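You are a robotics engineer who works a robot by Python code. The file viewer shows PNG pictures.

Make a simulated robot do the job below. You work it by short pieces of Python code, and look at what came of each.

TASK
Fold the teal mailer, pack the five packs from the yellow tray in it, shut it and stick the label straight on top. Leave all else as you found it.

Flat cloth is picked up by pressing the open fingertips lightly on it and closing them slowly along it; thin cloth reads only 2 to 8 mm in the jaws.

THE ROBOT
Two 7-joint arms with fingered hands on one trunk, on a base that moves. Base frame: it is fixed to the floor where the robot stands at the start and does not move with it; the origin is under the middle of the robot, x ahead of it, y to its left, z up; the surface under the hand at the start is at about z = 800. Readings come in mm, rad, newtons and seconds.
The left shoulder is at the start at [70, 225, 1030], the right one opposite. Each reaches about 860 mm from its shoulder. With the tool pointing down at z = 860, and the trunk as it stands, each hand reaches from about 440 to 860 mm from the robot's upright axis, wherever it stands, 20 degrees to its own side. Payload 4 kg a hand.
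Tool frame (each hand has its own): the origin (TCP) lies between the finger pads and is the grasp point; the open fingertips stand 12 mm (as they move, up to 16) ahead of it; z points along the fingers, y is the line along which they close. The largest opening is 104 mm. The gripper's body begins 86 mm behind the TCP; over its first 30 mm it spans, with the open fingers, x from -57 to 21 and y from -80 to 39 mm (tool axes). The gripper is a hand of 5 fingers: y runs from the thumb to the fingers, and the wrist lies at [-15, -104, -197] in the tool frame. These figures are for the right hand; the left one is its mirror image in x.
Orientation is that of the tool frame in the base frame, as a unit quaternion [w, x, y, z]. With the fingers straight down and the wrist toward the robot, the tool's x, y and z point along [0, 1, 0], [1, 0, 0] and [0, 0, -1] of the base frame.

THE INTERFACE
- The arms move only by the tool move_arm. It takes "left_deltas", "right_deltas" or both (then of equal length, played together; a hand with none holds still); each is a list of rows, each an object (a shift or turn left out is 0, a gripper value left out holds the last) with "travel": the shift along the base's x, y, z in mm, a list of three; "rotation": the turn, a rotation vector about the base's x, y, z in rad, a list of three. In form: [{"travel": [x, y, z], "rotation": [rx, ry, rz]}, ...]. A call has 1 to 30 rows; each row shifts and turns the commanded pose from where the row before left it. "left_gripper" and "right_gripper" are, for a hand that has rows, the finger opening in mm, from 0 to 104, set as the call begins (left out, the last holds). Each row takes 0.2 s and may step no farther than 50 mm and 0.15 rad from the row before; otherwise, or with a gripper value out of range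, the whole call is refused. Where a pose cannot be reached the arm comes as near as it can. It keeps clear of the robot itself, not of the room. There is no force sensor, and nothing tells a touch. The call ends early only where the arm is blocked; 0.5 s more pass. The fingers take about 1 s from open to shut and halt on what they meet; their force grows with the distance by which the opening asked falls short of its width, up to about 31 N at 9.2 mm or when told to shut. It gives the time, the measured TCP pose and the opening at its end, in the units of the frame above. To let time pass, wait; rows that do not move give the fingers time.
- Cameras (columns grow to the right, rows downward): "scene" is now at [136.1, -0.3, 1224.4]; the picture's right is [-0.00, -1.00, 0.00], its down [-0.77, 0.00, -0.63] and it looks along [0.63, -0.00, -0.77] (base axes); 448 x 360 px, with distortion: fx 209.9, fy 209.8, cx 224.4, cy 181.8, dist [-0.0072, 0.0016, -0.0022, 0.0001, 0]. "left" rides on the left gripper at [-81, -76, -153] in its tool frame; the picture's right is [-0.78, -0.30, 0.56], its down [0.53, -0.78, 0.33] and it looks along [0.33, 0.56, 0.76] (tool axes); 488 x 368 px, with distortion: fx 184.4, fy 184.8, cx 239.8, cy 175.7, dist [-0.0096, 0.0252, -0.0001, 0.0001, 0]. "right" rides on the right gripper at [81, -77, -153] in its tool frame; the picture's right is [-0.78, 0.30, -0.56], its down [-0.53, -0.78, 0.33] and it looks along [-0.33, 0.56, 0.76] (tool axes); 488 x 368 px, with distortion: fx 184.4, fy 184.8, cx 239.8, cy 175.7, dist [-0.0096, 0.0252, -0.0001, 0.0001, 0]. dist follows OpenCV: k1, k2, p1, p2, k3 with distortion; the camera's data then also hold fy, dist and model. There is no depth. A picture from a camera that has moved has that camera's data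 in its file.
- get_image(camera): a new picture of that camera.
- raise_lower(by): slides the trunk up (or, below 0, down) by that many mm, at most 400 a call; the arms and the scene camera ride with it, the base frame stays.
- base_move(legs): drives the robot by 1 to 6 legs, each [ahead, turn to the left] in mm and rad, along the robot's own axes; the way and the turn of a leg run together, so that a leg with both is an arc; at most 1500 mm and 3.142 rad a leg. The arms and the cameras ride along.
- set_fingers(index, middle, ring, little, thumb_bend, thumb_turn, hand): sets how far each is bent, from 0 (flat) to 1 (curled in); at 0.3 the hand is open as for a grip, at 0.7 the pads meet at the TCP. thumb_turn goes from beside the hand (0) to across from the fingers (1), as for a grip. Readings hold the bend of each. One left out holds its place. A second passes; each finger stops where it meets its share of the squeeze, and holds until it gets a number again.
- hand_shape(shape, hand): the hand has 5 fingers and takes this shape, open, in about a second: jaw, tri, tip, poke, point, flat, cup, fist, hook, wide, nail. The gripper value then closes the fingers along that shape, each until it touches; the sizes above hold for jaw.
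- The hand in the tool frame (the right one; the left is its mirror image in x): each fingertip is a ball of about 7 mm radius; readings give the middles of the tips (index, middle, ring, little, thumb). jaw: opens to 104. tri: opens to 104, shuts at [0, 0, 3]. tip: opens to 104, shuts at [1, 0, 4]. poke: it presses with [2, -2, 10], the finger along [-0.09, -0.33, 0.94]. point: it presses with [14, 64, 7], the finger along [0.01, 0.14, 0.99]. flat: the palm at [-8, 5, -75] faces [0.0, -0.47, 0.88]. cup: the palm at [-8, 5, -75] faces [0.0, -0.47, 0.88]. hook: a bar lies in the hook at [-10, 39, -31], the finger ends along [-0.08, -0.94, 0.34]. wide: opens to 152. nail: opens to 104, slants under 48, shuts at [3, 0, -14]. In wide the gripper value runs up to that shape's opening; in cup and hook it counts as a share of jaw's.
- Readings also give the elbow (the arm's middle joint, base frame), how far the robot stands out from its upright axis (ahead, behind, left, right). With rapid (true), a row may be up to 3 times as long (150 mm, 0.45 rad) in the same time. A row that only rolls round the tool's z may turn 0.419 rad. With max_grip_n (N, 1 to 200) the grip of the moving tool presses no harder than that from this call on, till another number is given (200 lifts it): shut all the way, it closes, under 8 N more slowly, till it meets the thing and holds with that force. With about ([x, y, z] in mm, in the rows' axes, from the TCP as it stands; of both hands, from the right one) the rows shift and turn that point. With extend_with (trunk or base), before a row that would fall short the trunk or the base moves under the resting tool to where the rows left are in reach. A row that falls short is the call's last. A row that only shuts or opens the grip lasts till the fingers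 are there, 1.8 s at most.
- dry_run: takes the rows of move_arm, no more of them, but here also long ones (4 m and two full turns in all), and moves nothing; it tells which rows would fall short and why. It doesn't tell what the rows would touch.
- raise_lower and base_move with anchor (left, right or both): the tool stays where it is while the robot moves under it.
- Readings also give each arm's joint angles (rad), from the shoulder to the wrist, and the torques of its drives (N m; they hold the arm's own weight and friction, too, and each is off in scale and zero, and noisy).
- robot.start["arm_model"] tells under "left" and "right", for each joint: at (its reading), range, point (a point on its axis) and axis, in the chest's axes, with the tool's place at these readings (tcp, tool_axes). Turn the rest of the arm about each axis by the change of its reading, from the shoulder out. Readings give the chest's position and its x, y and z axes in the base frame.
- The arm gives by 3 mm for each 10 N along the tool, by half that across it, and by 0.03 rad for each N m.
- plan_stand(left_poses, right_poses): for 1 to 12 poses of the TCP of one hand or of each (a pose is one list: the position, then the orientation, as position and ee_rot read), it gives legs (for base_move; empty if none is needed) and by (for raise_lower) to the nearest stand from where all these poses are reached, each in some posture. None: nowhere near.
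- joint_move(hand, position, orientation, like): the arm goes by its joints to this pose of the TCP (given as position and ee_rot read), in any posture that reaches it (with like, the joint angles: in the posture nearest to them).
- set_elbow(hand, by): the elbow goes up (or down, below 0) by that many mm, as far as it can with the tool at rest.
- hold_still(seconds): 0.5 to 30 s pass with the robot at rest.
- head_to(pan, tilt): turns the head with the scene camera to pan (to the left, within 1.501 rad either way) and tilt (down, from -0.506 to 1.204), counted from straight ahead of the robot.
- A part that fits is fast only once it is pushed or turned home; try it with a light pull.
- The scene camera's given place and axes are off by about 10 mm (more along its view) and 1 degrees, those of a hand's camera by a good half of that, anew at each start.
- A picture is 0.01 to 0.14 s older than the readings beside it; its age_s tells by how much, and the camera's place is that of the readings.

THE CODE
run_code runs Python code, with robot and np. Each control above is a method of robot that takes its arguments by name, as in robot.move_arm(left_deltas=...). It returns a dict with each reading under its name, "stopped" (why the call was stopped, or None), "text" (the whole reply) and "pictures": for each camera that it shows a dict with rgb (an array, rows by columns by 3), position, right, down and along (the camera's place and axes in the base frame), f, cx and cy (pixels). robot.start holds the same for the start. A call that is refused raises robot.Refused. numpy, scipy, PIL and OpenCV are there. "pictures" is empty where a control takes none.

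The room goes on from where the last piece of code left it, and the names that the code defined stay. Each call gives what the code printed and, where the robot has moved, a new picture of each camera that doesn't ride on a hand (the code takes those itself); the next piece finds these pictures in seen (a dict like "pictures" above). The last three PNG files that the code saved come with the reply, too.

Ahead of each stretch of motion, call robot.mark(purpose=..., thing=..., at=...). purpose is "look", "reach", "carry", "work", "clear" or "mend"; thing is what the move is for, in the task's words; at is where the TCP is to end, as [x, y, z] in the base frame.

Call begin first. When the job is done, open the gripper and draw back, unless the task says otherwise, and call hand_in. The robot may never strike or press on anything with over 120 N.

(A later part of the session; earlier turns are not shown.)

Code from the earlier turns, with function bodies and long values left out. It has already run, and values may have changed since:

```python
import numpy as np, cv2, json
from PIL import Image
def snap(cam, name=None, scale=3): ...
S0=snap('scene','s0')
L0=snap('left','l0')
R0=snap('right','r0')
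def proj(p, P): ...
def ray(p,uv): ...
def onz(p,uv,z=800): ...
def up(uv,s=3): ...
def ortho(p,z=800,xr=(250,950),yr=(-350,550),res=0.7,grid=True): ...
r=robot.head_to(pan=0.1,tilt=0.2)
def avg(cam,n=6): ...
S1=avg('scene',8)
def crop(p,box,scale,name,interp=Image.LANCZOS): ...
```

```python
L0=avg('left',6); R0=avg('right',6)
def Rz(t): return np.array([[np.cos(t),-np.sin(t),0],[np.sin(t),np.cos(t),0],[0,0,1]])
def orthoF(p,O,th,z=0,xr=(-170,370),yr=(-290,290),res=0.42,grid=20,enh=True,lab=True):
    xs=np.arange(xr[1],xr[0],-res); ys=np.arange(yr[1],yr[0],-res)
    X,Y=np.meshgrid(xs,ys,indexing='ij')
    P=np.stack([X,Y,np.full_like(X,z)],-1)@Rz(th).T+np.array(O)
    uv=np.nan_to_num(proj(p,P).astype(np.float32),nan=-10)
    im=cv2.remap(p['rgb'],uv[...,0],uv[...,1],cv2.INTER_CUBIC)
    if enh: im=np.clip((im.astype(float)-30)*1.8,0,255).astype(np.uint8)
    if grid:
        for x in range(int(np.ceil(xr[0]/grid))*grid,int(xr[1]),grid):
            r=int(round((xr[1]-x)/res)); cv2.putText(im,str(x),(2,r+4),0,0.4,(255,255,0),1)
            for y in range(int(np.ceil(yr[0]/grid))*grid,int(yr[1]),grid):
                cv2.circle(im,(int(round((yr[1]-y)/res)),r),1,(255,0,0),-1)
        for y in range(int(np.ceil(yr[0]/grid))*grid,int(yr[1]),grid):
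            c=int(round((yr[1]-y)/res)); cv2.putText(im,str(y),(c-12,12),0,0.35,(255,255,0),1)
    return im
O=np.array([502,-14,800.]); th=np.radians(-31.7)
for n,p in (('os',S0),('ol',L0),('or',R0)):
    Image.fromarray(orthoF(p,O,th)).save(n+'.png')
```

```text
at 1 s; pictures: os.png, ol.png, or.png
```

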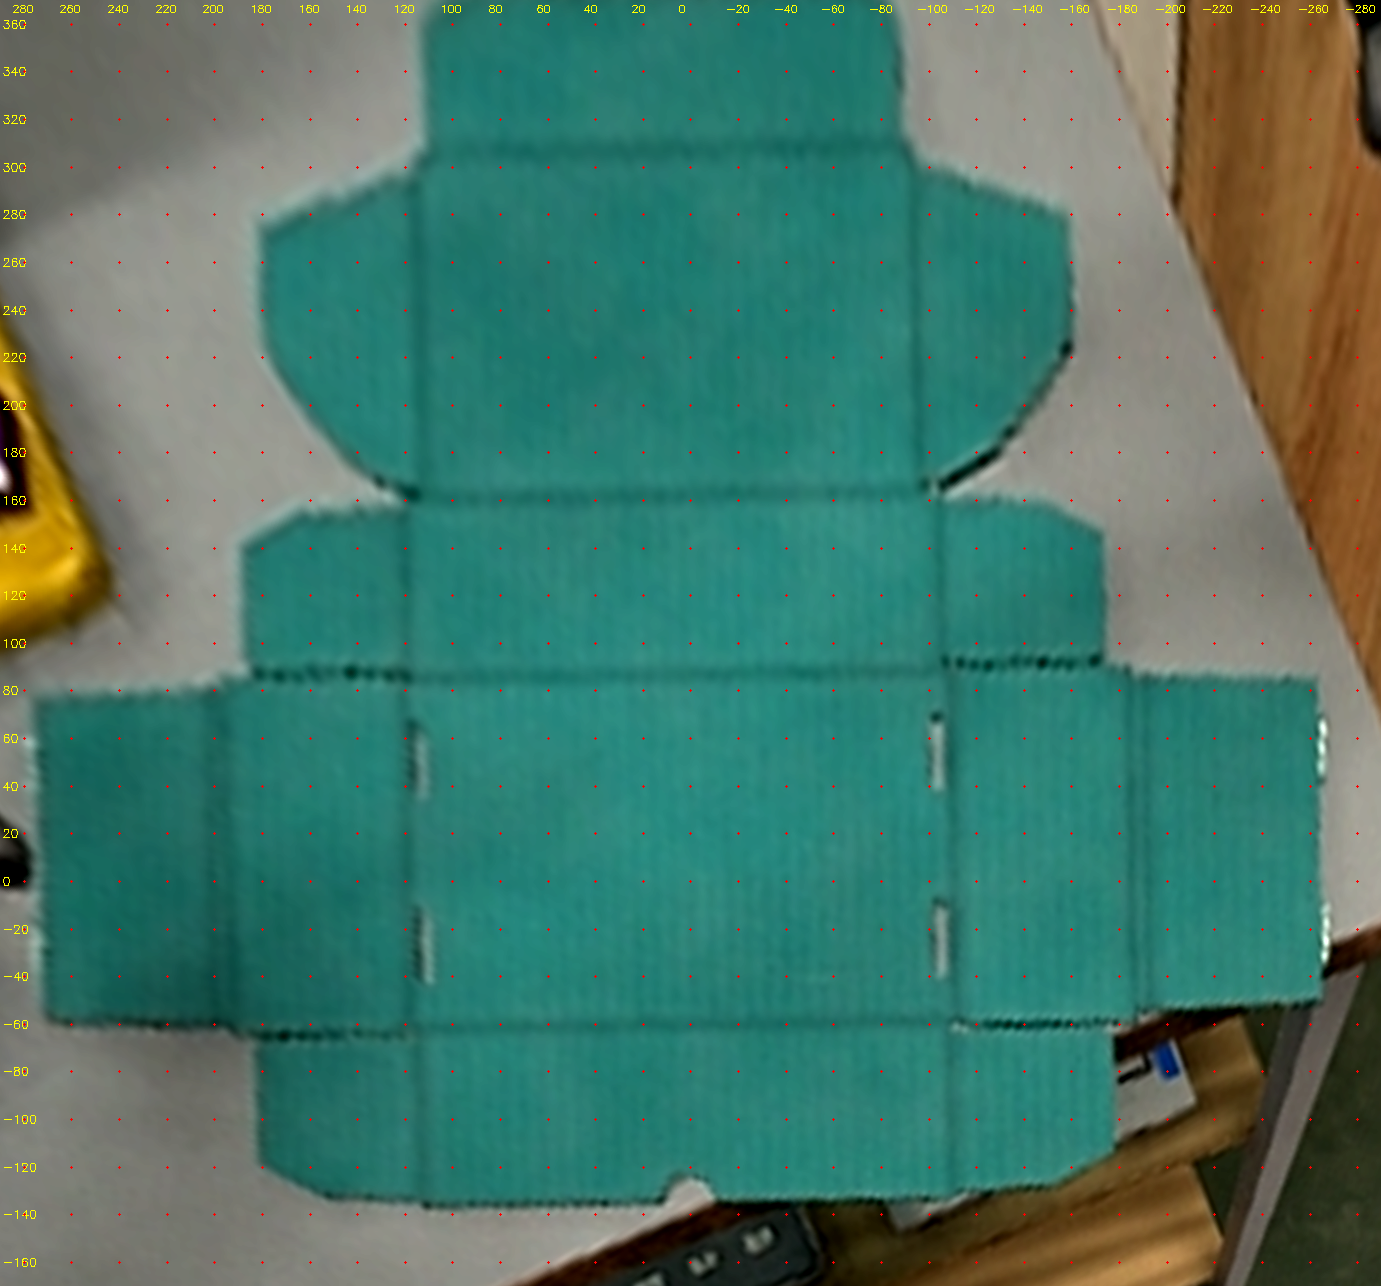

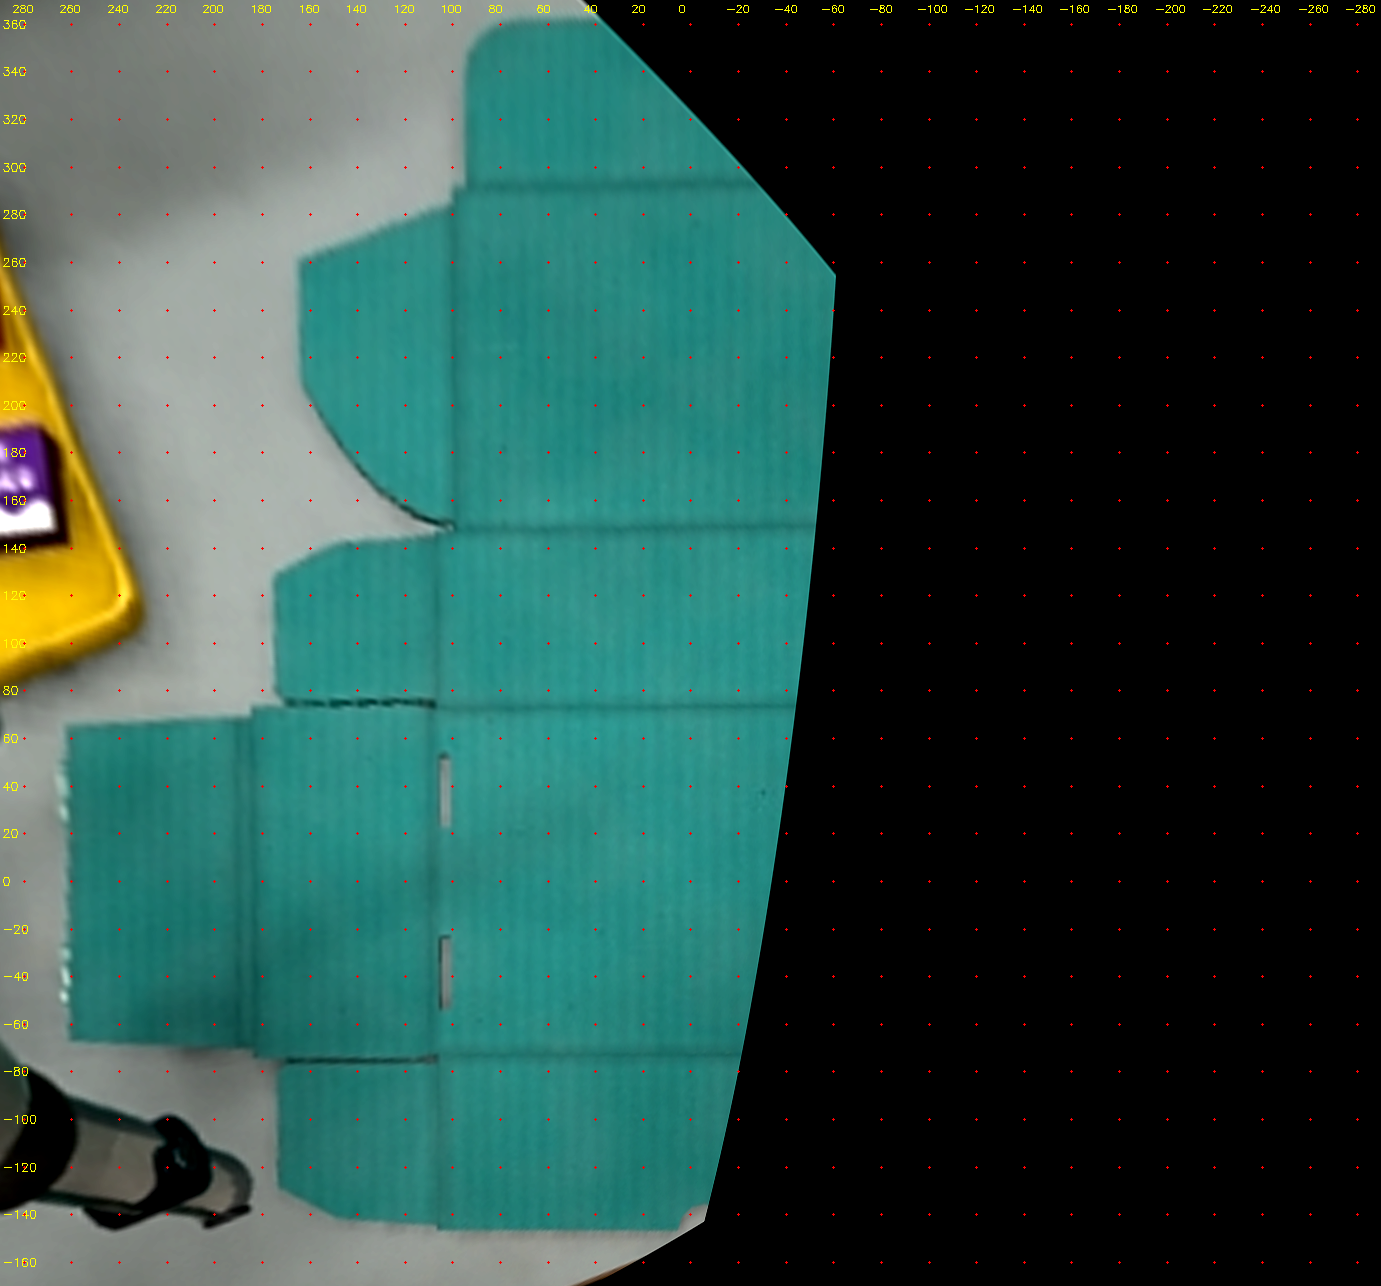

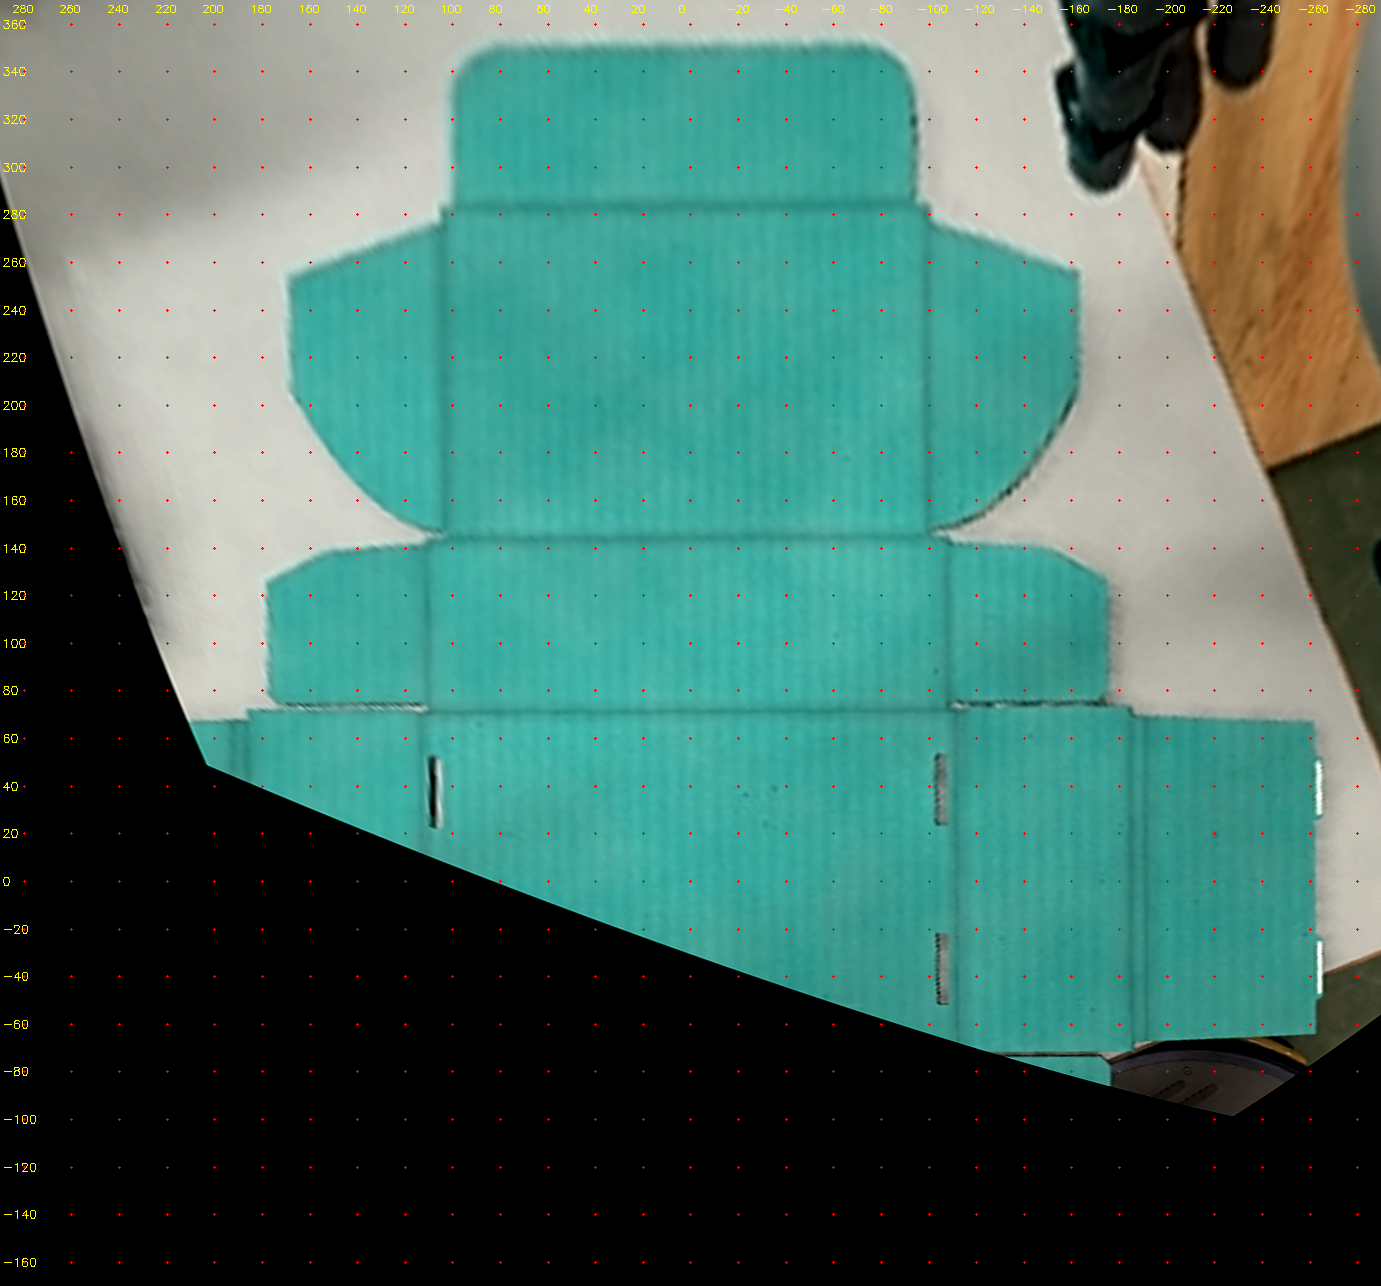

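```python
lib = r'''
import numpy as np, cv2
from PIL import Image
from scipy.spatial.transform import Rotation as Rot
from scipy.optimize import least_squares
from scipy.ndimage import map_coordinates
def q2R(q): return Rot.from_quat([q[1],q[2],q[3],q[0]]).as_matrix()
def R2q(R):
    q=Rot.from_matrix(R).as_quat(); return [float(q[3]),float(q[0]),float(q[1]),float(q[2])]
def rv(v): return Rot.from_rotvec(v).as_matrix()
def Rx(t): return rv([t,0,0])
def Ry(t): return rv([0,t,0])
rad=np.radians; deg=np.degrees
def corr(p,e):
    # e: shift (mm) and turn (rad) in the camera's own axes
    A=np.stack([p['right'],p['down'],p['along']],1); A=Rot.from_matrix(A).as_matrix()
    q=dict(p); q['position']=p['position']+A@np.asarray(e[:3]); B=A@rv(e[3:6])
    q['right'],q['down'],q['along']=B[:,0],B[:,1],B[:,2]; return q
DIM=dict(hx=72.5,hy=111.5,wy=109.,Hf=73.5,Hb=73.5,ear=67.,Ho=74.5,st=6.,Hi=71.,ly=101.,LL=141.,wing=65.,tuck=68.,ty=96.,ix0=69.5,ix1=66.,sy=105.5)
def flat_edges(D):
    hx,hy,wy=D['hx'],D['hy'],D['wy']; xf=-hx-D['Hf']; xb=hx+D['Hb']; xl=xb+D['LL']; xt=xl+D['tuck']
    yo=hy+D['Ho']; ys=yo+D['st']; yi=ys+D['Hi']; ye=wy+D['ear']; yw=D['ly']+D['wing']
    E=[]
    for s in (1,-1):
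        def add(t,a,b,n=None): E.append((t,np.array([a[0],s*a[1]]),np.array([b[0],s*b[1]]),None if n is None else np.array([n[0],s*n[1]])))
        add('o',(xf,15),(xf,wy-5),(-1,0)); add('o',(-hx-10,ye),(-hx-50,ye),(0,1)); add('o',(hx+10,ye),(hx+50,ye),(0,1))
        add('o',(D['ix0'],ys),(D['ix1'],yi-3),(1,0)); add('o',(-D['ix0'],ys),(-D['ix1'],yi-3),(-1,0)); add('o',(-18,yi),(18,yi),(0,1))
        add('o',(xb+68,yw),(xb+104,yw),(0,1)); add('o',(xl+6,D['ty']),(xl+42,D['ty']),(0,1)); add('o',(xt,0),(xt,70),(1,0))
        add('c',(hx,0),(hx,100)); add('c',(-hx,0),(-hx,100)); add('c',(xb,0),(xb,95)); add('c',(xl,0),(xl,90))
        add('c',(hx+8,wy),(xb-8,wy)); add('c',(-hx-8,wy),(xf+8,wy)); add('c',(xb+10,D['ly']),(xl-15,D['ly'])); add('c',(-16,hy),(16,hy))
        add('c',(-60,yo),(60,yo)); add('c',(-60,ys),(60,ys))
    return E
def flat_samples(D):
    out=[]
    for t,a,b,n in flat_edges(D):
        d=(b-a)/np.linalg.norm(b-a); nn=np.array([-d[1],d[0]])
        if n is not None and nn@n<0: nn=-nn
        for u in np.linspace(0,1,7): out.append((t,a+u*(b-a),nn))
    return out
'''
open('lib1.py','w').write(lib); exec(lib)
def measure_flat(p,D,pose,w=5.,wc=2.8):
    # returns list of (sample index, pixel)
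    O=np.array(pose[:3]); R=Rz(pose[3]); res=[]
    im=p['rgb'].astype(float); H,W=im.shape[:2]
    for i,(t,a,n) in enumerate(flat_samples(D)):
        ww=w if t=='o' else wc
        s=np.arange(-ww-2,ww+2.01,0.25); tt=np.array([-n[1],n[0]])
        prof=[];ok=True
        for k in (-3,-1.5,0,1.5,3):
            P=np.c_[a+s[:,None]*n+k*tt,np.zeros(len(s))]@R.T+O; uv=proj(p,P)
            if np.isnan(uv).any() or uv.min()<2 or uv[:,0].max()>W-3 or uv[:,1].max()>H-3: ok=False;break
            prof.append(np.stack([map_coordinates(im[...,c],[uv[:,1],uv[:,0]],order=1) for c in range(3)],1))
        if not ok: continue
        pr=np.mean(prof,0); teal=(pr[:,1]-pr[:,0])/(pr[:,1]+pr[:,0]+1)
        if t=='o':
            if teal[0]<0.2 or teal[-1]>0.1 or pr[-1,0]<pr[0,0]+25: continue
            r=pr[:,0]; mid=(r[0]+r[-1])/2; j=np.argmax(r>mid)
            if j<1: continue
            so=s[j-1]+0.25*(mid-r[j-1])/(r[j]-r[j-1])
        else:
            if teal.min()<0.2: continue
            g=pr[:,1]; g=g-np.linspace(g[0],g[-1],len(g)); m=np.abs(s)<=ww; j=np.argmin(np.where(m,g,99))
            if g[j]>-2.5: continue
            wt=np.clip(-g+g[j]*0.5,0,None)*(np.abs(s-s[j])<2.5); so=(wt*s).sum()/wt.sum()
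        res.append((i,proj(p,np.r_[a+so*n,0]@R.T+O)))
    return res
def backp(p,uv,z):
    K=np.array([[p['f'],0,p['cx']],[0,p['fy'],p['cy']],[0,0,1]])
    n=cv2.undistortPoints(np.asarray(uv,float).reshape(-1,1,2),K,np.array(p['dist']))[:,0]
    d=n[:,:1]*p['right']+n[:,1:]*p['down']+p['along']; t=(z-p['position'][2])/d[:,2]
    return p['position']+t[:,None]*d
# rough start from hand-read key points
def o2uv(p,rc): return proj(p,np.array([370-0.42*rc[0],290-0.42*rc[1],0])@Rz(th).T+O)
KP={'right':(R0,[((790,941),(37.5,-105.5)),((969,942),(-37.5,-105.5)),((793,436),(37.5,105.5)),((722,1314),(66,-263)),((1034,1316),(-66,-263)),((206,442),(287,101)),((204,928),(287,-101)),((711,248),(72.5,186))]),
'left':(L0,[((790,445),(37.5,105.5)),((973,445),(-37.5,105.5)),((725,66),(66,263)),((1040,70),(-66,263)),((187,453),(287,101)),((1229,438),(-146,109))]),
'scene':(S0,[((760,418),(37.5,105.5)),((945,425),(-37.5,105.5)),((752,937),(37.5,-105.5)),((939,941),(-37.5,-105.5)),((700,34),(66,263)),((1020,44),(-66,263)),((682,1317),(66,-263)),((1000,1321),(-66,-263)),((1207,420),(-146,109)),((150,425),(287,101)),((147,912),(287,-101))])}
SIG={'scene':np.r_[7,7,10,[0.012]*3],'left':np.r_[[4]*3,[0.007]*3],'right':np.r_[[4]*3,[0.007]*3]}
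cams=['scene','left','right']
def f0(x):
    r=[]
    for k,c in enumerate(cams):
        e=x[4+6*k:10+6*k]; p=corr(KP[c][0],e); r+=list(e/SIG[c])
        for rc,xy in KP[c][1]: r+=list((proj(p,np.r_[xy,0]@Rz(x[3]).T+x[:3])-o2uv(KP[c][0],rc))/0.6)
    return np.array(r)
s=least_squares(f0,np.r_[502,-14,800,th,np.zeros(18)],x_scale='jac'); x=s.x
POSE=x[:4].copy(); CE={c:x[4+6*k:10+6*k].copy() for k,c in enumerate(cams)}
print(POSE,deg(POSE[3]),CE,s.cost)
FLAT=[('scene',S0,0),('left',L0,0),('right',R0,0),('scene',S1,0)]
def fit_flat(FLAT,poses,CE,D,zprior=(801,5),iters=3,extra=None):
    keys=[k for k in D if k!='sy']; npz=len(poses)
    for it in range(iters):
        M=[measure_flat(corr(p,CE[c]),D,poses[j]) for c,p,j in FLAT]
        def unpack(x):
            z=x[0]; ps=[np.array([x[1+3*j],x[2+3*j],z,x[3+3*j]]) for j in range(npz)]; o=1+3*npz
            ce={c:x[o+6*k:o+6+6*k] for k,c in enumerate(cams)}; d=dict(D); d.update(zip(keys,x[o+18:])); return ps,ce,d
        def f(x):
            ps,ce,d=unpack(x); sm=flat_samples(d); A=np.array([q[1] for q in sm]); N=np.array([q[2] for q in sm])
            r=[[(x[0]-zprior[0])/zprior[1]]]+[ce[c]/SIG[c] for c in cams]+[[(d[k]-DIM[k])/5 for k in keys]]
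            for (c,p,j),m in zip(FLAT,M):
                if not m: continue
                idx=[q[0] for q in m]; pc=corr(p,ce[c]); W=backp(pc,[q[1] for q in m],x[0]); P=(W-ps[j][:3])@Rz(ps[j][3])
                e=((P[:,:2]-A[idx])*N[idx]).sum(1)/(np.linalg.norm(W-pc['position'],axis=1)/p['f']*0.7)
                r.append(np.sign(e)*np.sqrt(2*(np.sqrt(1+e*e)-1)))
            if extra: r.append(extra(ce))
            return np.concatenate(r)
        x0=np.r_[poses[0][2],np.concatenate([[q[0],q[1],q[3]] for q in poses]),np.concatenate([CE[c] for c in cams]),[D[k] for k in keys]]
        s=least_squares(f,x0,x_scale='jac'); poses,CE,D=unpack(s.x)
    cov=np.linalg.inv(s.jac.T@s.jac); print('n',[len(m) for m in M],'cost',round(s.cost,1),'sd z,x,y',np.sqrt(np.diag(cov))[:3].round(2))
    return poses,CE,D
np.set_printoptions(precision=3,suppress=True,linewidth=160)
poses,CE,D=fit_flat(FLAT,[POSE],CE,dict(DIM))
print(poses,deg(poses[0][3]),CE,{k:round(float(v),1) for k,v in D.items()})
crop(R0,(195,135,320,300),7,'rf'); crop(L0,(170,135,295,300),7,'lf')
```

```text
[ 5.01872157e+02 -1.54056312e+01  8.00959574e+02 -5.45899642e-01] -31.277745509599587 {'scene': array([-4.76712065e+00,  6.55245452e+00,  2.30158605e+00, -4.92893909e-03,
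        5.57941613e-03,  6.22039015e-03]), 'left': array([-5.73952325e-02, -1.72961264e+00,  1.24790063e+00, -6.53316760e-03,
       -2.31073543e-03,  5.48922841e-04]), 'right': array([ 1.76425312e+00,  4.20697507e-01, -1.49657090e+00,  9.10768219e-04,
        2.79696494e-03, -1.85294676e-03])} 9.736202815659363
n [237, 135, 164, 143] cost 15.5 sd z,x,y [2.89 2.7  2.7 ]
[array([500.306, -12.862, 802.221,  -0.542])] -31.07839061488747 {'scene': array([-3.82 ,  3.191, -2.041, -0.012,  0.   ,  0.008]), 'left': array([-0.5  , -0.576,  1.946, -0.011, -0.01 ,  0.002]), 'right': array([ 2.981,  0.33 , -2.813,  0.002, -0.005, -0.004])} {'hx': 71.8, 'hy': 112.7, 'wy': 110.0, 'Hf': 73.5, 'Hb': 73.1, 'ear': 67.6, 'Ho': 73.6, 'st': 6.9, 'Hi': 71.0, 'ly': 101.9, 'LL': 139.7, 'wing': 64.4, 'tuck': 67.6, 'ty': 98.0, 'ix0': 69.5, 'ix1': 66.1, 'sy': 105.5}
at 1 s; pictures: rf.png, lf.png
```

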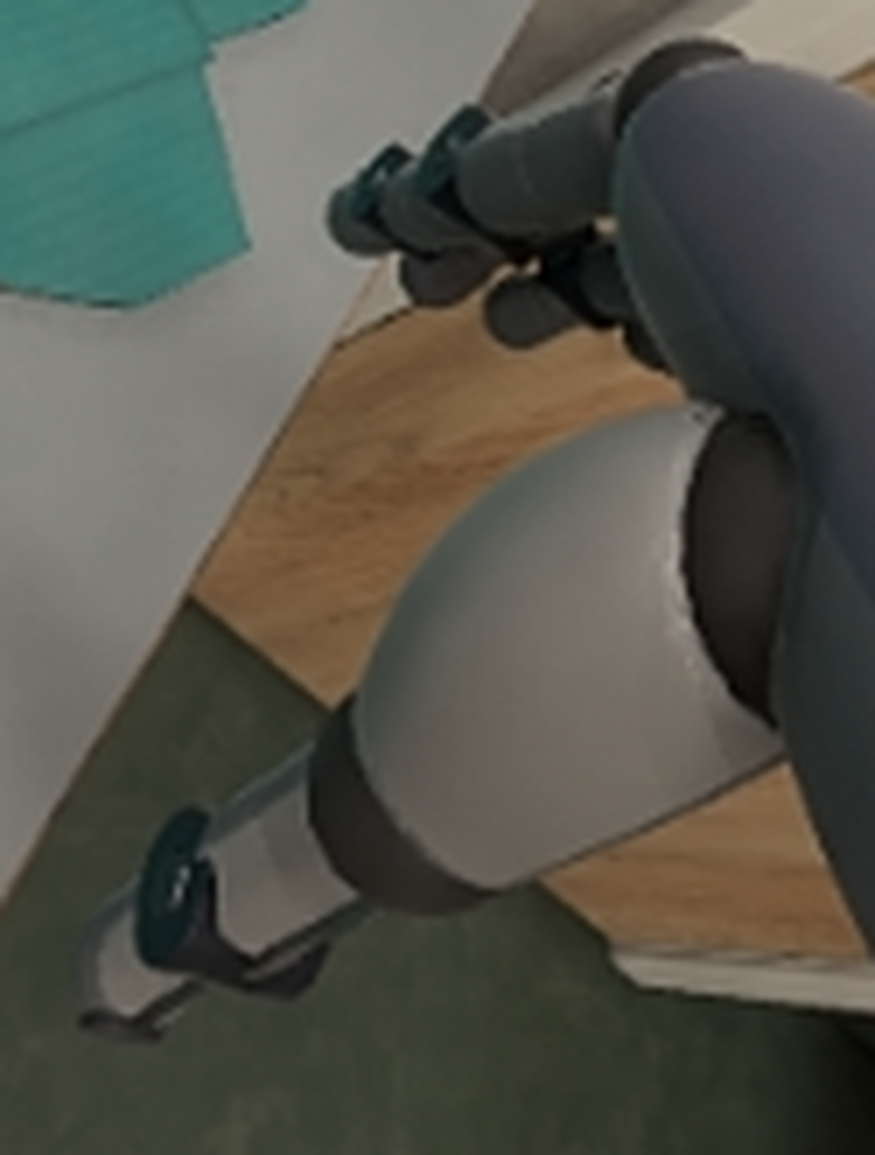

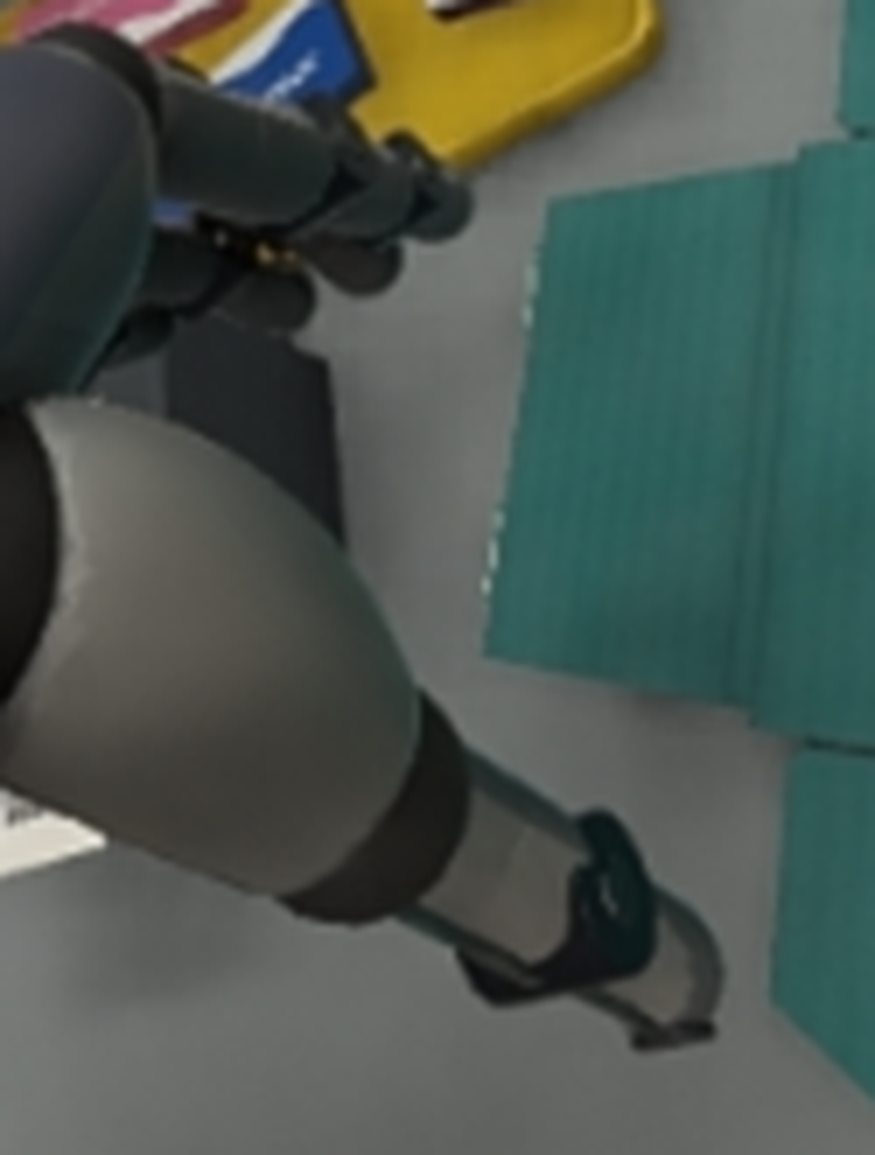

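```python
POSE=poses[0]
s0=corr(S0,CE['scene']); l0=corr(L0,CE['left']); r0=corr(R0,CE['right']); s1=corr(S1,CE['scene'])
print('FR corner',onz(r0,up((429,1052)),800),onz(s0,up((1066,710)),800))
print('BR corner',onz(r0,up((853,337)),800),onz(s0,up((958,258)),800))
print('FL corner',onz(l0,up((451,1057)),800))
print('BL corner',onz(l0,up((493,352)),800))
print('front edge',onz(s0,up((165,588)),800),onz(l0,up((1000,1075)),800))
def tri(obs):
    A=np.zeros((3,3));b=np.zeros(3)
    for p,uv in obs:
        d=ray(p,uv); M=np.eye(3)-np.outer(d,d); A+=M; b+=M@p['position']
    X=np.linalg.solve(A,b); return X,[float(np.linalg.norm(proj(p,X)-uv).round(1)) for p,uv in obs]
print('disp base',onz(s0,up((378,454)),800),onz(s0,up((272,442)),800),onz(s0,up((422,388)),800))
print('label FR corner',tri([(s0,up((309,417))),(l0,up((556,768)))]))
print('tray corners',onz(l0,up((795,432)),810),onz(l0,up((738,241)),815))
print('shelf corner',tri([(s0,up((718,70))),(l0,up((186,348))),(s1,up((782,634)))]))
lib2=r'''
AM=robot.start['arm_model']
def fk(h,q,full=False):
    m=AM[h]; R=np.eye(3); t=np.zeros(3); ax=[];pt=[]
    for i in range(7):
        a=np.array(m['axis'][i]); a=a/np.linalg.norm(a); p=np.array(m['point'][i])
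        ax.append(R@a); pt.append(R@p+t)
        Ri=rv(a*(q[i]-m['at'][i])); t=R@(p-Ri@p)+t; R=R@Ri
    P=R@np.array(m['tcp'])+t; T=R@np.array(m['tool_axes']).T
    return (P,T,np.array(ax),np.array(pt)) if full else (P,T)
def ik(h,P,T,q0,chest=(0,0,1030),head=0.,margin=0.05,iters=60):
    Rc=Rz(head); P=Rc.T@(np.asarray(P,float)-np.array(chest)); T=Rc.T@T
    rg=np.array(AM[h]['range']); lo=rg[:,0]+margin; hi=rg[:,1]-margin; mid=rg.mean(1); q=np.clip(np.array(q0,float),lo,hi)
    for it in range(iters):
        p,R,ax,pt=fk(h,q,True); e=np.r_[(P-p)/250,Rot.from_matrix(T@R.T).as_rotvec()]
        J=np.r_[np.cross(ax,p-pt).T/250,ax.T]
        u=(q-mid)/(hi-mid); free=np.ones(7)
        for k in range(3):
            Jf=J*free; Ji=Jf.T@np.linalg.inv(Jf@Jf.T+1e-3*np.eye(6)); dq=Ji@e
            if it<iters-8: dq=dq+free*((np.eye(7)-Ji@Jf)@(-0.3*u**5*free))
            bad=((q+dq<lo)&(q<=lo+1e-6))|((q+dq>hi)&(q>=hi-1e-6))
            if not bad.any(): break
            free=free*(~bad)
        n=np.abs(dq).max(); q=np.clip(q+dq*min(1,0.3/(n+1e-9)),lo,hi)
    p,R,ax,pt=fk(h,q,True)
    return q,float(np.linalg.norm(P-p)),float(np.linalg.norm(Rot.from_matrix(T@R.T).as_rotvec())),Rc@pt[3]+np.array(chest)
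RD=np.array([[0,1,0],[1,0,0],[0,0,-1.]])
def ori(yaw=0,pitch=0,roll=0):
    # yaw: heading of the fingers (deg, to the left); pitch>0: tool z leans towards the fingers' side (wrist lower); roll>0: tool z leans to the left
    return Rz(rad(yaw))@Rx(rad(roll))@Ry(-rad(pitch))@RD
'''
exec(lib2); open('lib2.py','w').write(lib2)
for ch in (1030,1130,1230,1330):
  for X in (420,520):
    print('chest',ch,'x',X)
    for pitch in (-30,0,30,60):
        row=[]
        for yaw in (-60,-30,0,30,60,90,120,150):
            q,ep,er,el=ik('right',(X,-100,830),ori(yaw,pitch),AM['right']['at'],(0,0,ch))
            rg=np.array(AM['right']['range']); mg=np.minimum(q-rg[:,0],rg[:,1]-q).min()
            row.append('%4.2f'%mg if ep<2 and er<0.02 else ' -- ')
        print('  pitch',pitch,row)
```

```text
FR corner [ 318.904 -276.448  800.   ] [ 317.285 -275.22   800.   ]
BR corner [ 971.06  -383.307  800.   ] [ 964.058 -385.567  800.   ]
FL corner [452.514 522.774 800.   ]
BL corner [1102.49   415.951  800.   ]
front edge [431.661 423.398 800.   ] [392.328 178.32  800.   ]
disp base [590.411 292.008 800.   ] [609.235 403.634 800.   ] [693.668 273.605 800.   ]
label FR corner (array([556.279, 313.636, 875.222]), [0.2, 0.3])
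tray corners [702.126 128.843 810.   ] [898.707  95.295 815.   ]
shelf corner (array([ 406.288,   -3.988, 1149.406]), [11.0, nan, 36.1])
chest 1030 x 420
  pitch -30 ['0.44', '0.46', '0.50', '0.53', '0.55', '0.55', '0.54', '0.51']
  pitch 0 ['0.24', '0.22', '0.11', '0.13', '0.26', '0.46', '0.58', '0.38']
  pitch 30 ['0.05', '0.08', ' -- ', ' -- ', '0.16', '0.51', '0.44', '0.12']
  pitch 60 [' -- ', ' -- ', '0.06', '0.05', '0.31', '0.61', '0.25', ' -- ']
chest 1030 x 520
  pitch -30 ['0.47', '0.49', '0.53', '0.55', '0.55', '0.54', '0.51', '0.48']
  pitch 0 ['0.32', '0.39', '0.45', '0.48', '0.64', '0.69', '0.46', '0.23']
  pitch 30 ['0.11', '0.08', '0.20', '0.24', '0.52', '0.68', '0.28', ' -- ']
  pitch 60 [' -- ', '0.42', '0.28', '0.31', '0.62', '0.53', '0.05', ' -- ']
chest 1130 x 420
  pitch -30 ['0.46', '0.49', '0.52', '0.55', '0.57', '0.58', '0.56', '0.54']
  pitch 0 ['0.16', '0.23', '0.18', '0.19', '0.32', '0.51', '0.66', '0.47']
  pitch 30 [' -- ', '0.05', '0.10', '0.10', '0.32', '0.64', '0.47', '0.16']
  pitch 60 [' -- ', ' -- ', '0.35', '0.34', '0.56', '0.55', '0.18', ' -- ']
chest 1130 x 520
  pitch -30 ['0.50', '0.55', '0.59', '0.62', '0.62', '0.61', '0.59', '0.56']
  pitch 0 ['0.27', '0.34', '0.50', '0.54', '0.69', '0.77', '0.54', '0.32']
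  pitch 30 ['0.05', '0.36', '0.35', '0.38', '0.65', '0.70', '0.29', ' -- ']
  pitch 60 [' -- ', '0.47', '0.54', '0.57', '0.86', '0.46', ' -- ', ' -- ']
chest 1230 x 420
  pitch -30 ['0.43', '0.54', '0.61', '0.65', '0.67', '0.67', '0.65', '0.63']
  pitch 0 ['0.08', '0.12', '0.35', '0.37', '0.48', '0.67', '0.72', '0.53']
  pitch 30 [' -- ', '0.45', '0.37', '0.37', '0.56', '0.82', '0.47', '0.15']
  pitch 60 [' -- ', '0.50', '0.70', '0.68', '0.90', '0.45', '0.05', ' -- ']
chest 1230 x 520
  pitch -30 ['0.52', '0.60', '0.65', '0.68', '0.69', '0.68', '0.65', '0.62']
  pitch 0 ['0.20', '0.29', '0.64', '0.69', '0.84', '0.84', '0.60', '0.38']
  pitch 30 ['0.05', '0.45', '0.59', '0.62', '0.87', '0.70', '0.25', ' -- ']
  pitch 60 [' -- ', '0.46', '0.84', '0.68', '1.15', '0.33', ' -- ', ' -- ']
chest 1330 x 420
  pitch -30 ['0.45', '0.59', '0.67', '0.72', '0.74', '0.74', '0.71', '0.69']
  pitch 0 ['0.11', '0.48', '0.61', '0.63', '0.74', '0.91', '0.77', '0.57']
  pitch 30 ['0.05', '0.50', '0.71', '0.71', '0.89', '0.78', '0.43', ' -- ']
  pitch 60 [' -- ', '0.43', '0.73', '0.61', '1.03', '0.29', ' -- ', ' -- ']
chest 1330 x 520
  pitch -30 ['0.56', '0.67', '0.74', '0.74', '0.72', '0.71', '0.71', '0.71']
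  pitch 0 ['0.29', '0.53', '0.84', '0.94', '0.94', '0.85', '0.65', '0.41']
  pitch 30 ['0.19', '0.48', '0.78', '0.93', '0.96', '0.66', ' -- ', ' -- ']
  pitch 60 [' -- ', '0.37', '0.72', '0.59', '0.72', ' -- ', ' -- ', ' -- ']
at 1 s; pictures: none, as the robot has not moved
```

```python
st=robot.start
PR=np.array(st['right_position']); RR=q2R(st['right_ee_rot']); PL=np.array(st['left_position']); RL=q2R(st['left_ee_rot'])
def inplane(p,uv,P,R,x):
    o=R.T@(p['position']-P); d=R.T@ray(p,uv); t=(x-o[0])/d[0]; return o+t*d
for n,uv,x in (('tip',(362,220),6),('dip',(385,200),7),('pip',(455,180),8),('mcp',(680,130),11),('ttip',(125,985),0),('tip_ip',(205,915),0),('tmcp',(430,810),-2),('tcmc',(760,570),-2),('nail',(85,1020),0)):
    print(n,inplane(r0,(195+(uv[0]+.5)/7-.5,135+(uv[1]+.5)/7-.5),PR,RR,x))
for h,p,P,R in (('right',r0,PR,RR),('left',l0,PL,RL)):
    print(h,[(proj(p,P+R@np.array(t))-np.array([195 if h=='right' else 170,135]))*7 for t in st[h+'_fingertips']])
    print(h,'scene',[proj(s0,P+R@np.array(t))*3+1 for t in st[h+'_fingertips']])
crop(S0,(325,5,448,165),8,'c1'); crop(S0,(40,0,200,150),8,'c2')
```

```text
tip [ 6.    61.284  9.462]
dip [ 7.    61.032  1.17 ]
pip [  8.     52.161 -22.435]
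mcp [ 11.     29.082 -74.871]
ttip [  0.    -63.444   7.82 ]
tip_ip [  0.    -54.567  -6.34 ]
tmcp [ -2.    -41.952 -42.538]
tcmc [ -2.    -21.139 -82.266]
nail [  0.    -68.126  15.305]
right [array([372.703, 219.282]), array([443.756, 262.825]), array([527.718, 308.306]), array([663.617, 335.336]), array([157.374, 944.6  ])]
right scene [array([1022.965,  326.482]), array([1044.362,  325.345]), array([1071.1  ,  320.182]), array([1108.73,  297.81]), array([1103.14 ,  434.417])]
left [array([439.382, 194.628]), array([370.329, 249.013]), array([283.256, 292.089]), array([141.569, 314.744]), array([669.413, 957.174])]
left scene [array([494.849, 318.871]), array([475.049, 320.397]), array([452.934, 316.019]), array([426.249, 295.446]), array([458.486, 411.365])]
at 1 s; pictures: c1.png, c2.png
```

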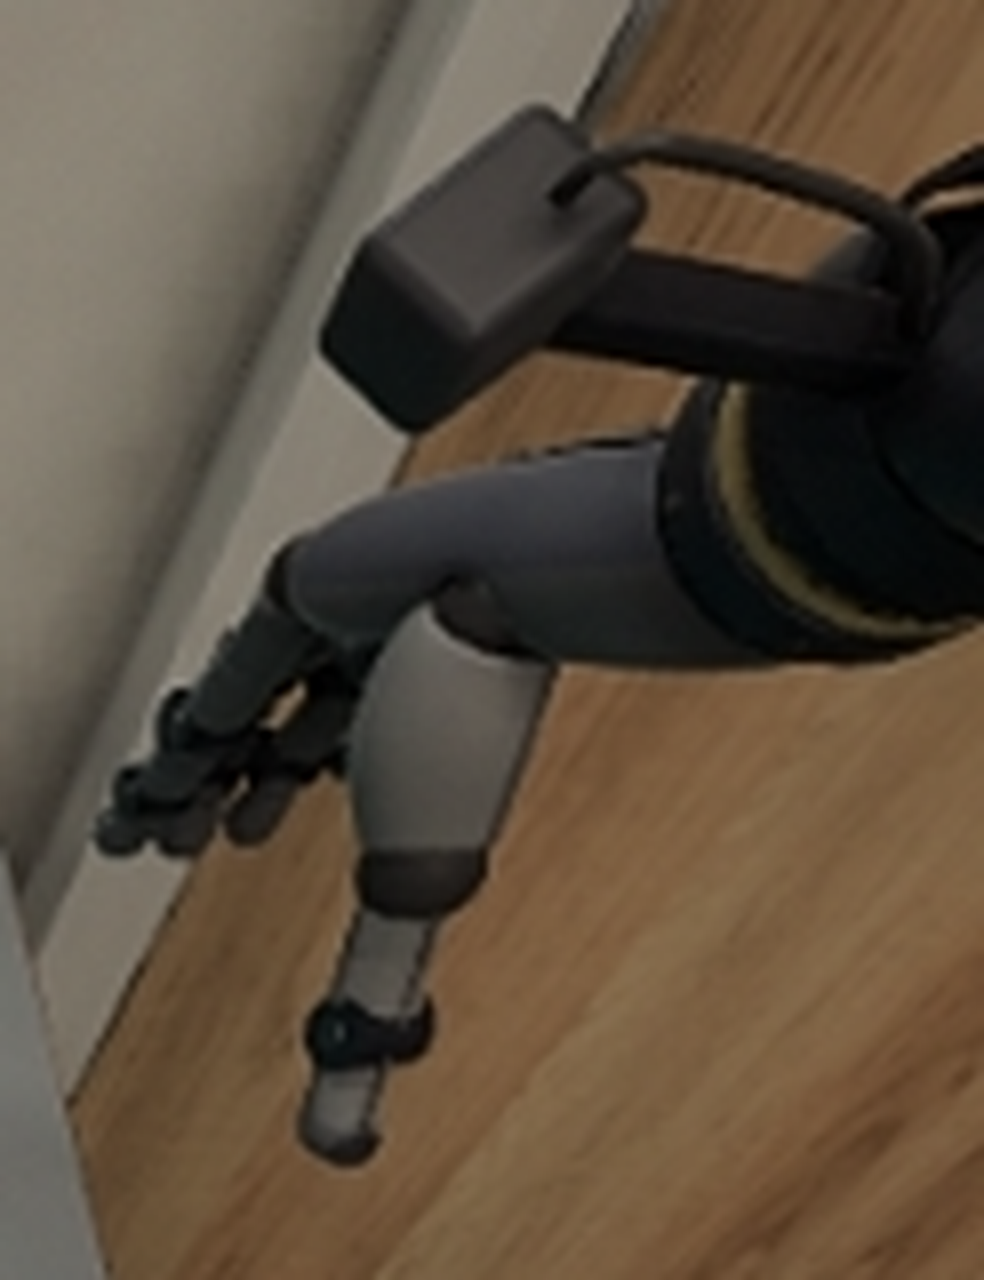

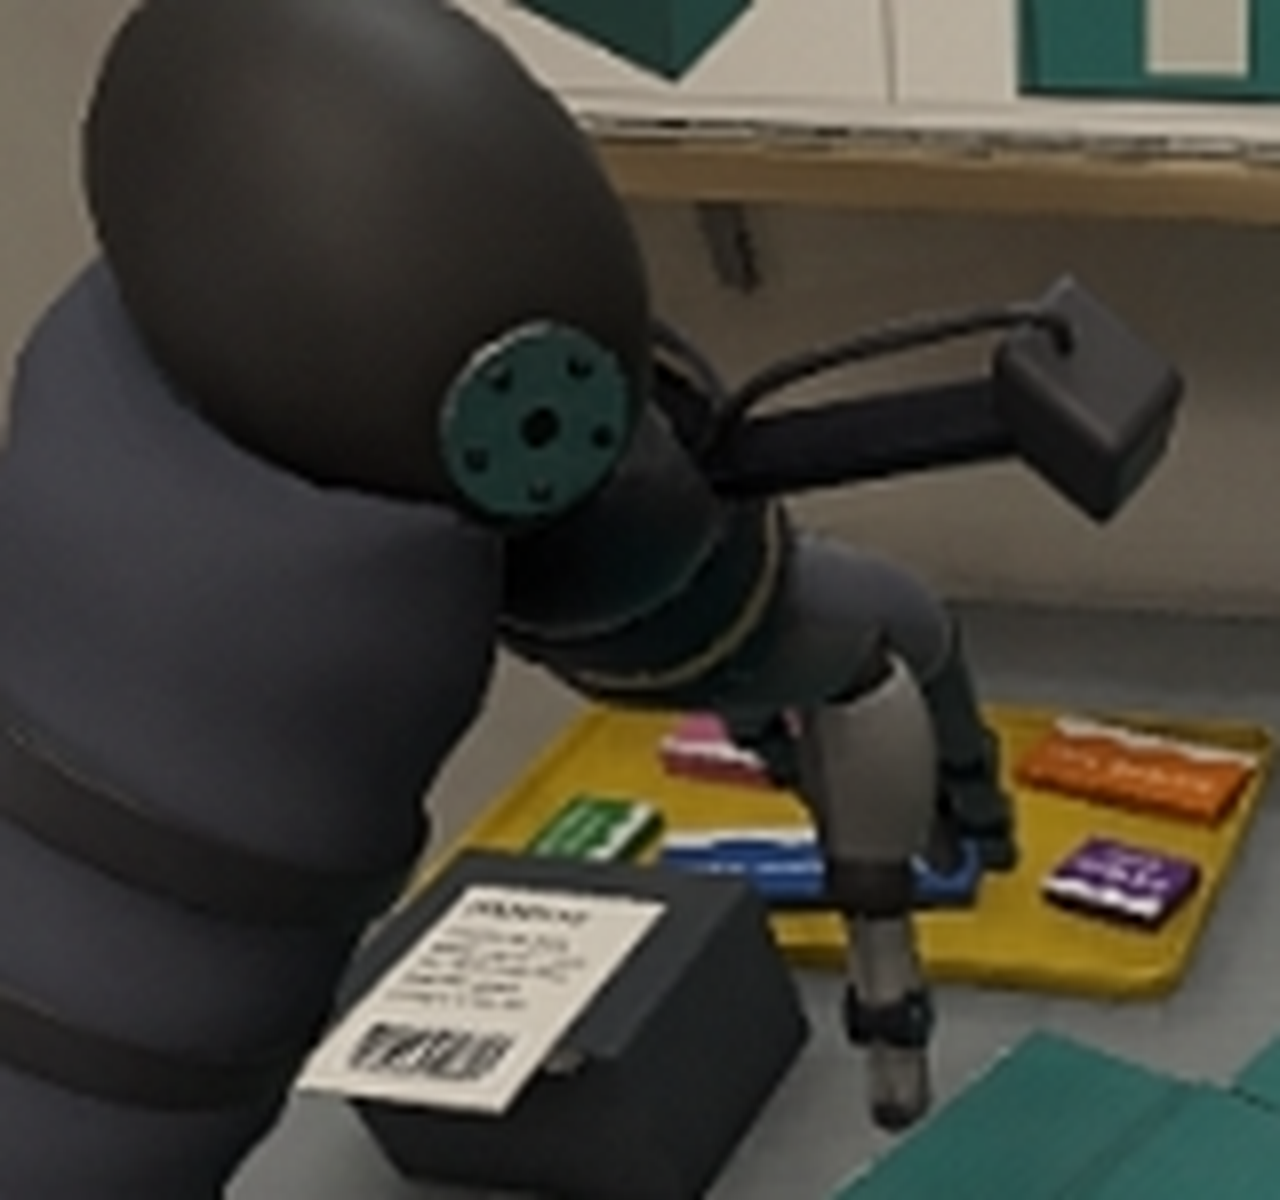

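```python
TT=rad(-9.47); TFR=np.array([319,-276,800.])
def T2W(p): return TFR+Rz(TT)@np.array(p,float)
def tipP(h,tip,R,t=(6,59,3)):
    t=np.array(t,float)*([1,1,1] if h=='right' else [-1,1,1]); return np.array(tip,float)-R@t
keys=[('left',np.array([25,15,12.]),ori(-90,0)),
('right',tipP('right',(-130,-60,-12),ori(50,60)),ori(50,60)),
('right',tipP('right',(-35,-60,60),ori(50,20)),ori(50,20)),
('right',tipP('right',(200,-150,-12),ori(70,28),(0,107,-18)),ori(70,28)),
('right',tipP('right',(60,-50,60),ori(100,28),(0,107,-18)),ori(100,28)),
('right',tipP('right',(0,-235,-12),ori(90,60)),ori(90,60)),
('right',tipP('right',(0,-110,125),ori(90,15)),ori(90,15)),
('left',tipP('left',(-55,235,-12),ori(-45,60)),ori(-45,60)),
('left',tipP('left',(0,110,125),ori(-90,15)),ori(-90,15)),
('right',np.array([0,-50,12.]),ori(90,0))]
QN={h:np.array(AM[h]['at']) for h in AM}
def marg(h,q):
    rg=np.array(AM[h]['range']); return np.minimum(q-rg[:,0],rg[:,1]-q).min()
for ch in (1080,1150,1220):
  for bx,by in ((-360,220),(-420,225),(-470,230),(-420,140)):
    row=[]
    for h,P,R in keys:
        q,ep,er,el=ik(h,P+[40,140,800],R,QN[h],(bx,by,ch))
        row.append('%4.2f/%4d'%(marg(h,q),el[2]) if ep<2 and er<0.02 else '   --    ')
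    print(ch,bx,by,' '.join(row))
```

```text
1080 -360 220 0.67/ 954 0.37/ 833    --     0.60/ 863 0.47/ 898 0.05/ 855 0.56/ 975 0.48/ 920 0.41/ 954 0.41/ 962
1080 -420 225 0.72/ 960 0.49/ 965 0.10/1007 0.53/ 903 0.39/ 915    --     0.54/ 979 0.57/ 886 0.64/ 957 0.64/ 964
1080 -470 230 0.64/ 968 0.57/ 944 0.26/ 960    --     0.28/ 940    --     0.49/ 987 0.66/ 863 0.71/ 963 0.73/ 968
1080 -420 140 0.80/ 958 0.42/ 897    --     0.69/ 867 0.51/ 894 0.16/ 830 0.66/ 965 0.68/ 948 0.66/ 964 0.66/ 958
1150 -360 220 0.75/ 974 0.70/ 994 0.05/ 995 0.59/ 921 0.48/ 945    --     0.59/1018 0.59/ 940 0.43/ 989 0.49/ 993
1150 -420 225 0.70/ 985 0.75/ 978 0.21/1064    --     0.38/ 963    --     0.60/1018 0.77/ 910 0.67/ 991 0.71/ 995
1150 -470 230 0.61/ 997 0.82/ 960 0.36/1021    --     0.25/ 999    --     0.55/1023 0.91/ 900 0.76/ 996 0.78/ 998
1150 -420 140 0.86/ 985 0.68/ 923 0.14/ 966 0.57/ 935 0.51/ 942 0.05/ 918 0.71/1002 0.78/ 952 0.71/1002 0.74/ 985
1220 -360 220 0.74/1003 0.86/1010 0.22/1121 0.09/1028 0.47/ 994    --     0.66/1060 0.71/ 966 0.51/1029 0.61/1028
1220 -420 225 0.66/1018 0.92/ 994 0.36/1102    --     0.36/1018    --     0.64/1057 0.86/ 946 0.74/1028 0.83/1029
1220 -470 230 0.56/1033 1.01/ 980 0.50/1078    --        --        --     0.58/1062 0.99/ 939 0.80/1032 0.83/1032
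1220 -420 140 0.86/1017 0.87/ 957 0.30/1022    --     0.50/ 997    --     0.76/1040 0.90/ 972 0.76/1041 0.86/1017
at 1 s; pictures: none, as the robot has not moved
```

```python
keys=[('left',np.array([25,15,12.]),ori(-90,0)),
('right',tipP('right',(-130,-60,-12),ori(55,60)),ori(55,60)),
('right',tipP('right',(-75,-60,60),ori(60,40)),ori(60,40)),
('right',tipP('right',(-35,-60,60),ori(65,30)),ori(65,30)),
('right',tipP('right',(200,-150,-12),ori(60,28),(0,107,-18)),ori(60,28)),
('right',tipP('right',(60,-50,60),ori(100,28),(0,107,-18)),ori(100,28)),
('right',tipP('right',(-55,-235,-12),ori(45,60)),ori(45,60)),
('right',tipP('right',(0,-110,125),ori(90,15)),ori(90,15)),
('left',tipP('left',(-55,235,-12),ori(-45,60)),ori(-45,60)),
('left',tipP('left',(0,110,125),ori(-90,15)),ori(-90,15)),
('left',np.array([0,105,40.]),ori(-90,0)),
('right',np.array([0,-50,12.]),ori(90,0))]
for ch in (1150,1200):
  for bx,by,hd in ((-360,220,9.5),(-360,220,-8),(-410,224,0),(-410,224,-8)):
    row=[]
    for h,P,R in keys:
        q,ep,er,el=ik(h,P+[40,140,800],R,QN[h],(bx,by,ch),rad(hd))
        row.append('%4.2f/%4d'%(marg(h,q),el[2]) if ep<2 and er<0.02 else '   --    ')
    print(ch,bx,by,hd,' '.join(row))
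```

```text
1150 -360 220 9.5 0.58/ 982 0.35/ 895 0.25/ 891 0.25/ 886 0.75/ 887 0.50/ 946 0.37/ 852 0.49/1009 0.78/ 928 0.58/ 988 0.64/ 995 0.36/1011
1150 -360 220 -8 0.62/ 972 0.74/ 972 0.33/ 887 0.37/ 929 0.76/ 901 0.45/ 950 0.48/ 839 0.63/1013 0.37/ 932 0.33/ 998 0.38/ 996 0.60/ 989
1150 -410 224 0 0.71/ 983 0.77/ 982 0.38/ 874 0.44/ 917 0.73/ 914 0.40/ 959 0.47/ 837 0.61/1017 0.73/ 913 0.63/ 990 0.69/ 998 0.67/ 995
1150 -410 224 -8 0.80/ 979 0.81/ 956 0.44/ 879 0.52/ 912 0.54/ 938 0.36/ 971    --     0.59/1017 0.51/ 916 0.51/ 993 0.56/ 999 0.80/ 993
1200 -360 220 9.5 0.56/1001 0.75/1024 0.40/ 940 0.37/ 934 0.74/ 929 0.49/ 979 0.32/ 897 0.54/1044 0.92/ 946 0.63/1013 0.71/1012 0.45/1039
1200 -360 220 -8 0.70/ 992 0.95/ 988 0.47/1088 0.49/ 964 0.69/ 950 0.44/ 986 0.77/ 996 0.67/1042 0.48/ 958 0.38/1029 0.45/1017 0.69/1011
1200 -410 224 0 0.69/1005 0.98/ 994 0.52/1098 0.55/ 954 0.46/ 973 0.39/ 996 0.74/1001 0.64/1046 0.80/ 937 0.67/1017 0.75/1018 0.75/1019
1200 -410 224 -8 0.86/1001 1.02/ 975 0.58/1081 0.63/ 947    --     0.33/1014 0.79/ 982 0.62/1044 0.61/ 943 0.56/1022 0.63/1020 0.84/1015
at 1 s; pictures: none, as the robot has not moved
```

```python
robot.mark(purpose="look", thing="room to the right of the table", at=[475,-254,973])
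r=robot.head_to(pan=-1.0,tilt=0.8)
S2=snap('scene','s2')
for uv in ((975,850),(945,1100)):
    print([onz(r0,up(uv),z).round() for z in (800,600,400,0)])
```

```text
[array([ 512., -643.,  800.]), array([ 583., -927.,  600.]), array([  653., -1211.,   400.]), array([  794., -1780.,     0.])]
[array([ 357., -617.,  800.]), array([ 333., -885.,  600.]), array([  309., -1154.,   400.]), array([  262., -1691.,     0.])]
at 3 s; pictures: scene, s2.png
```

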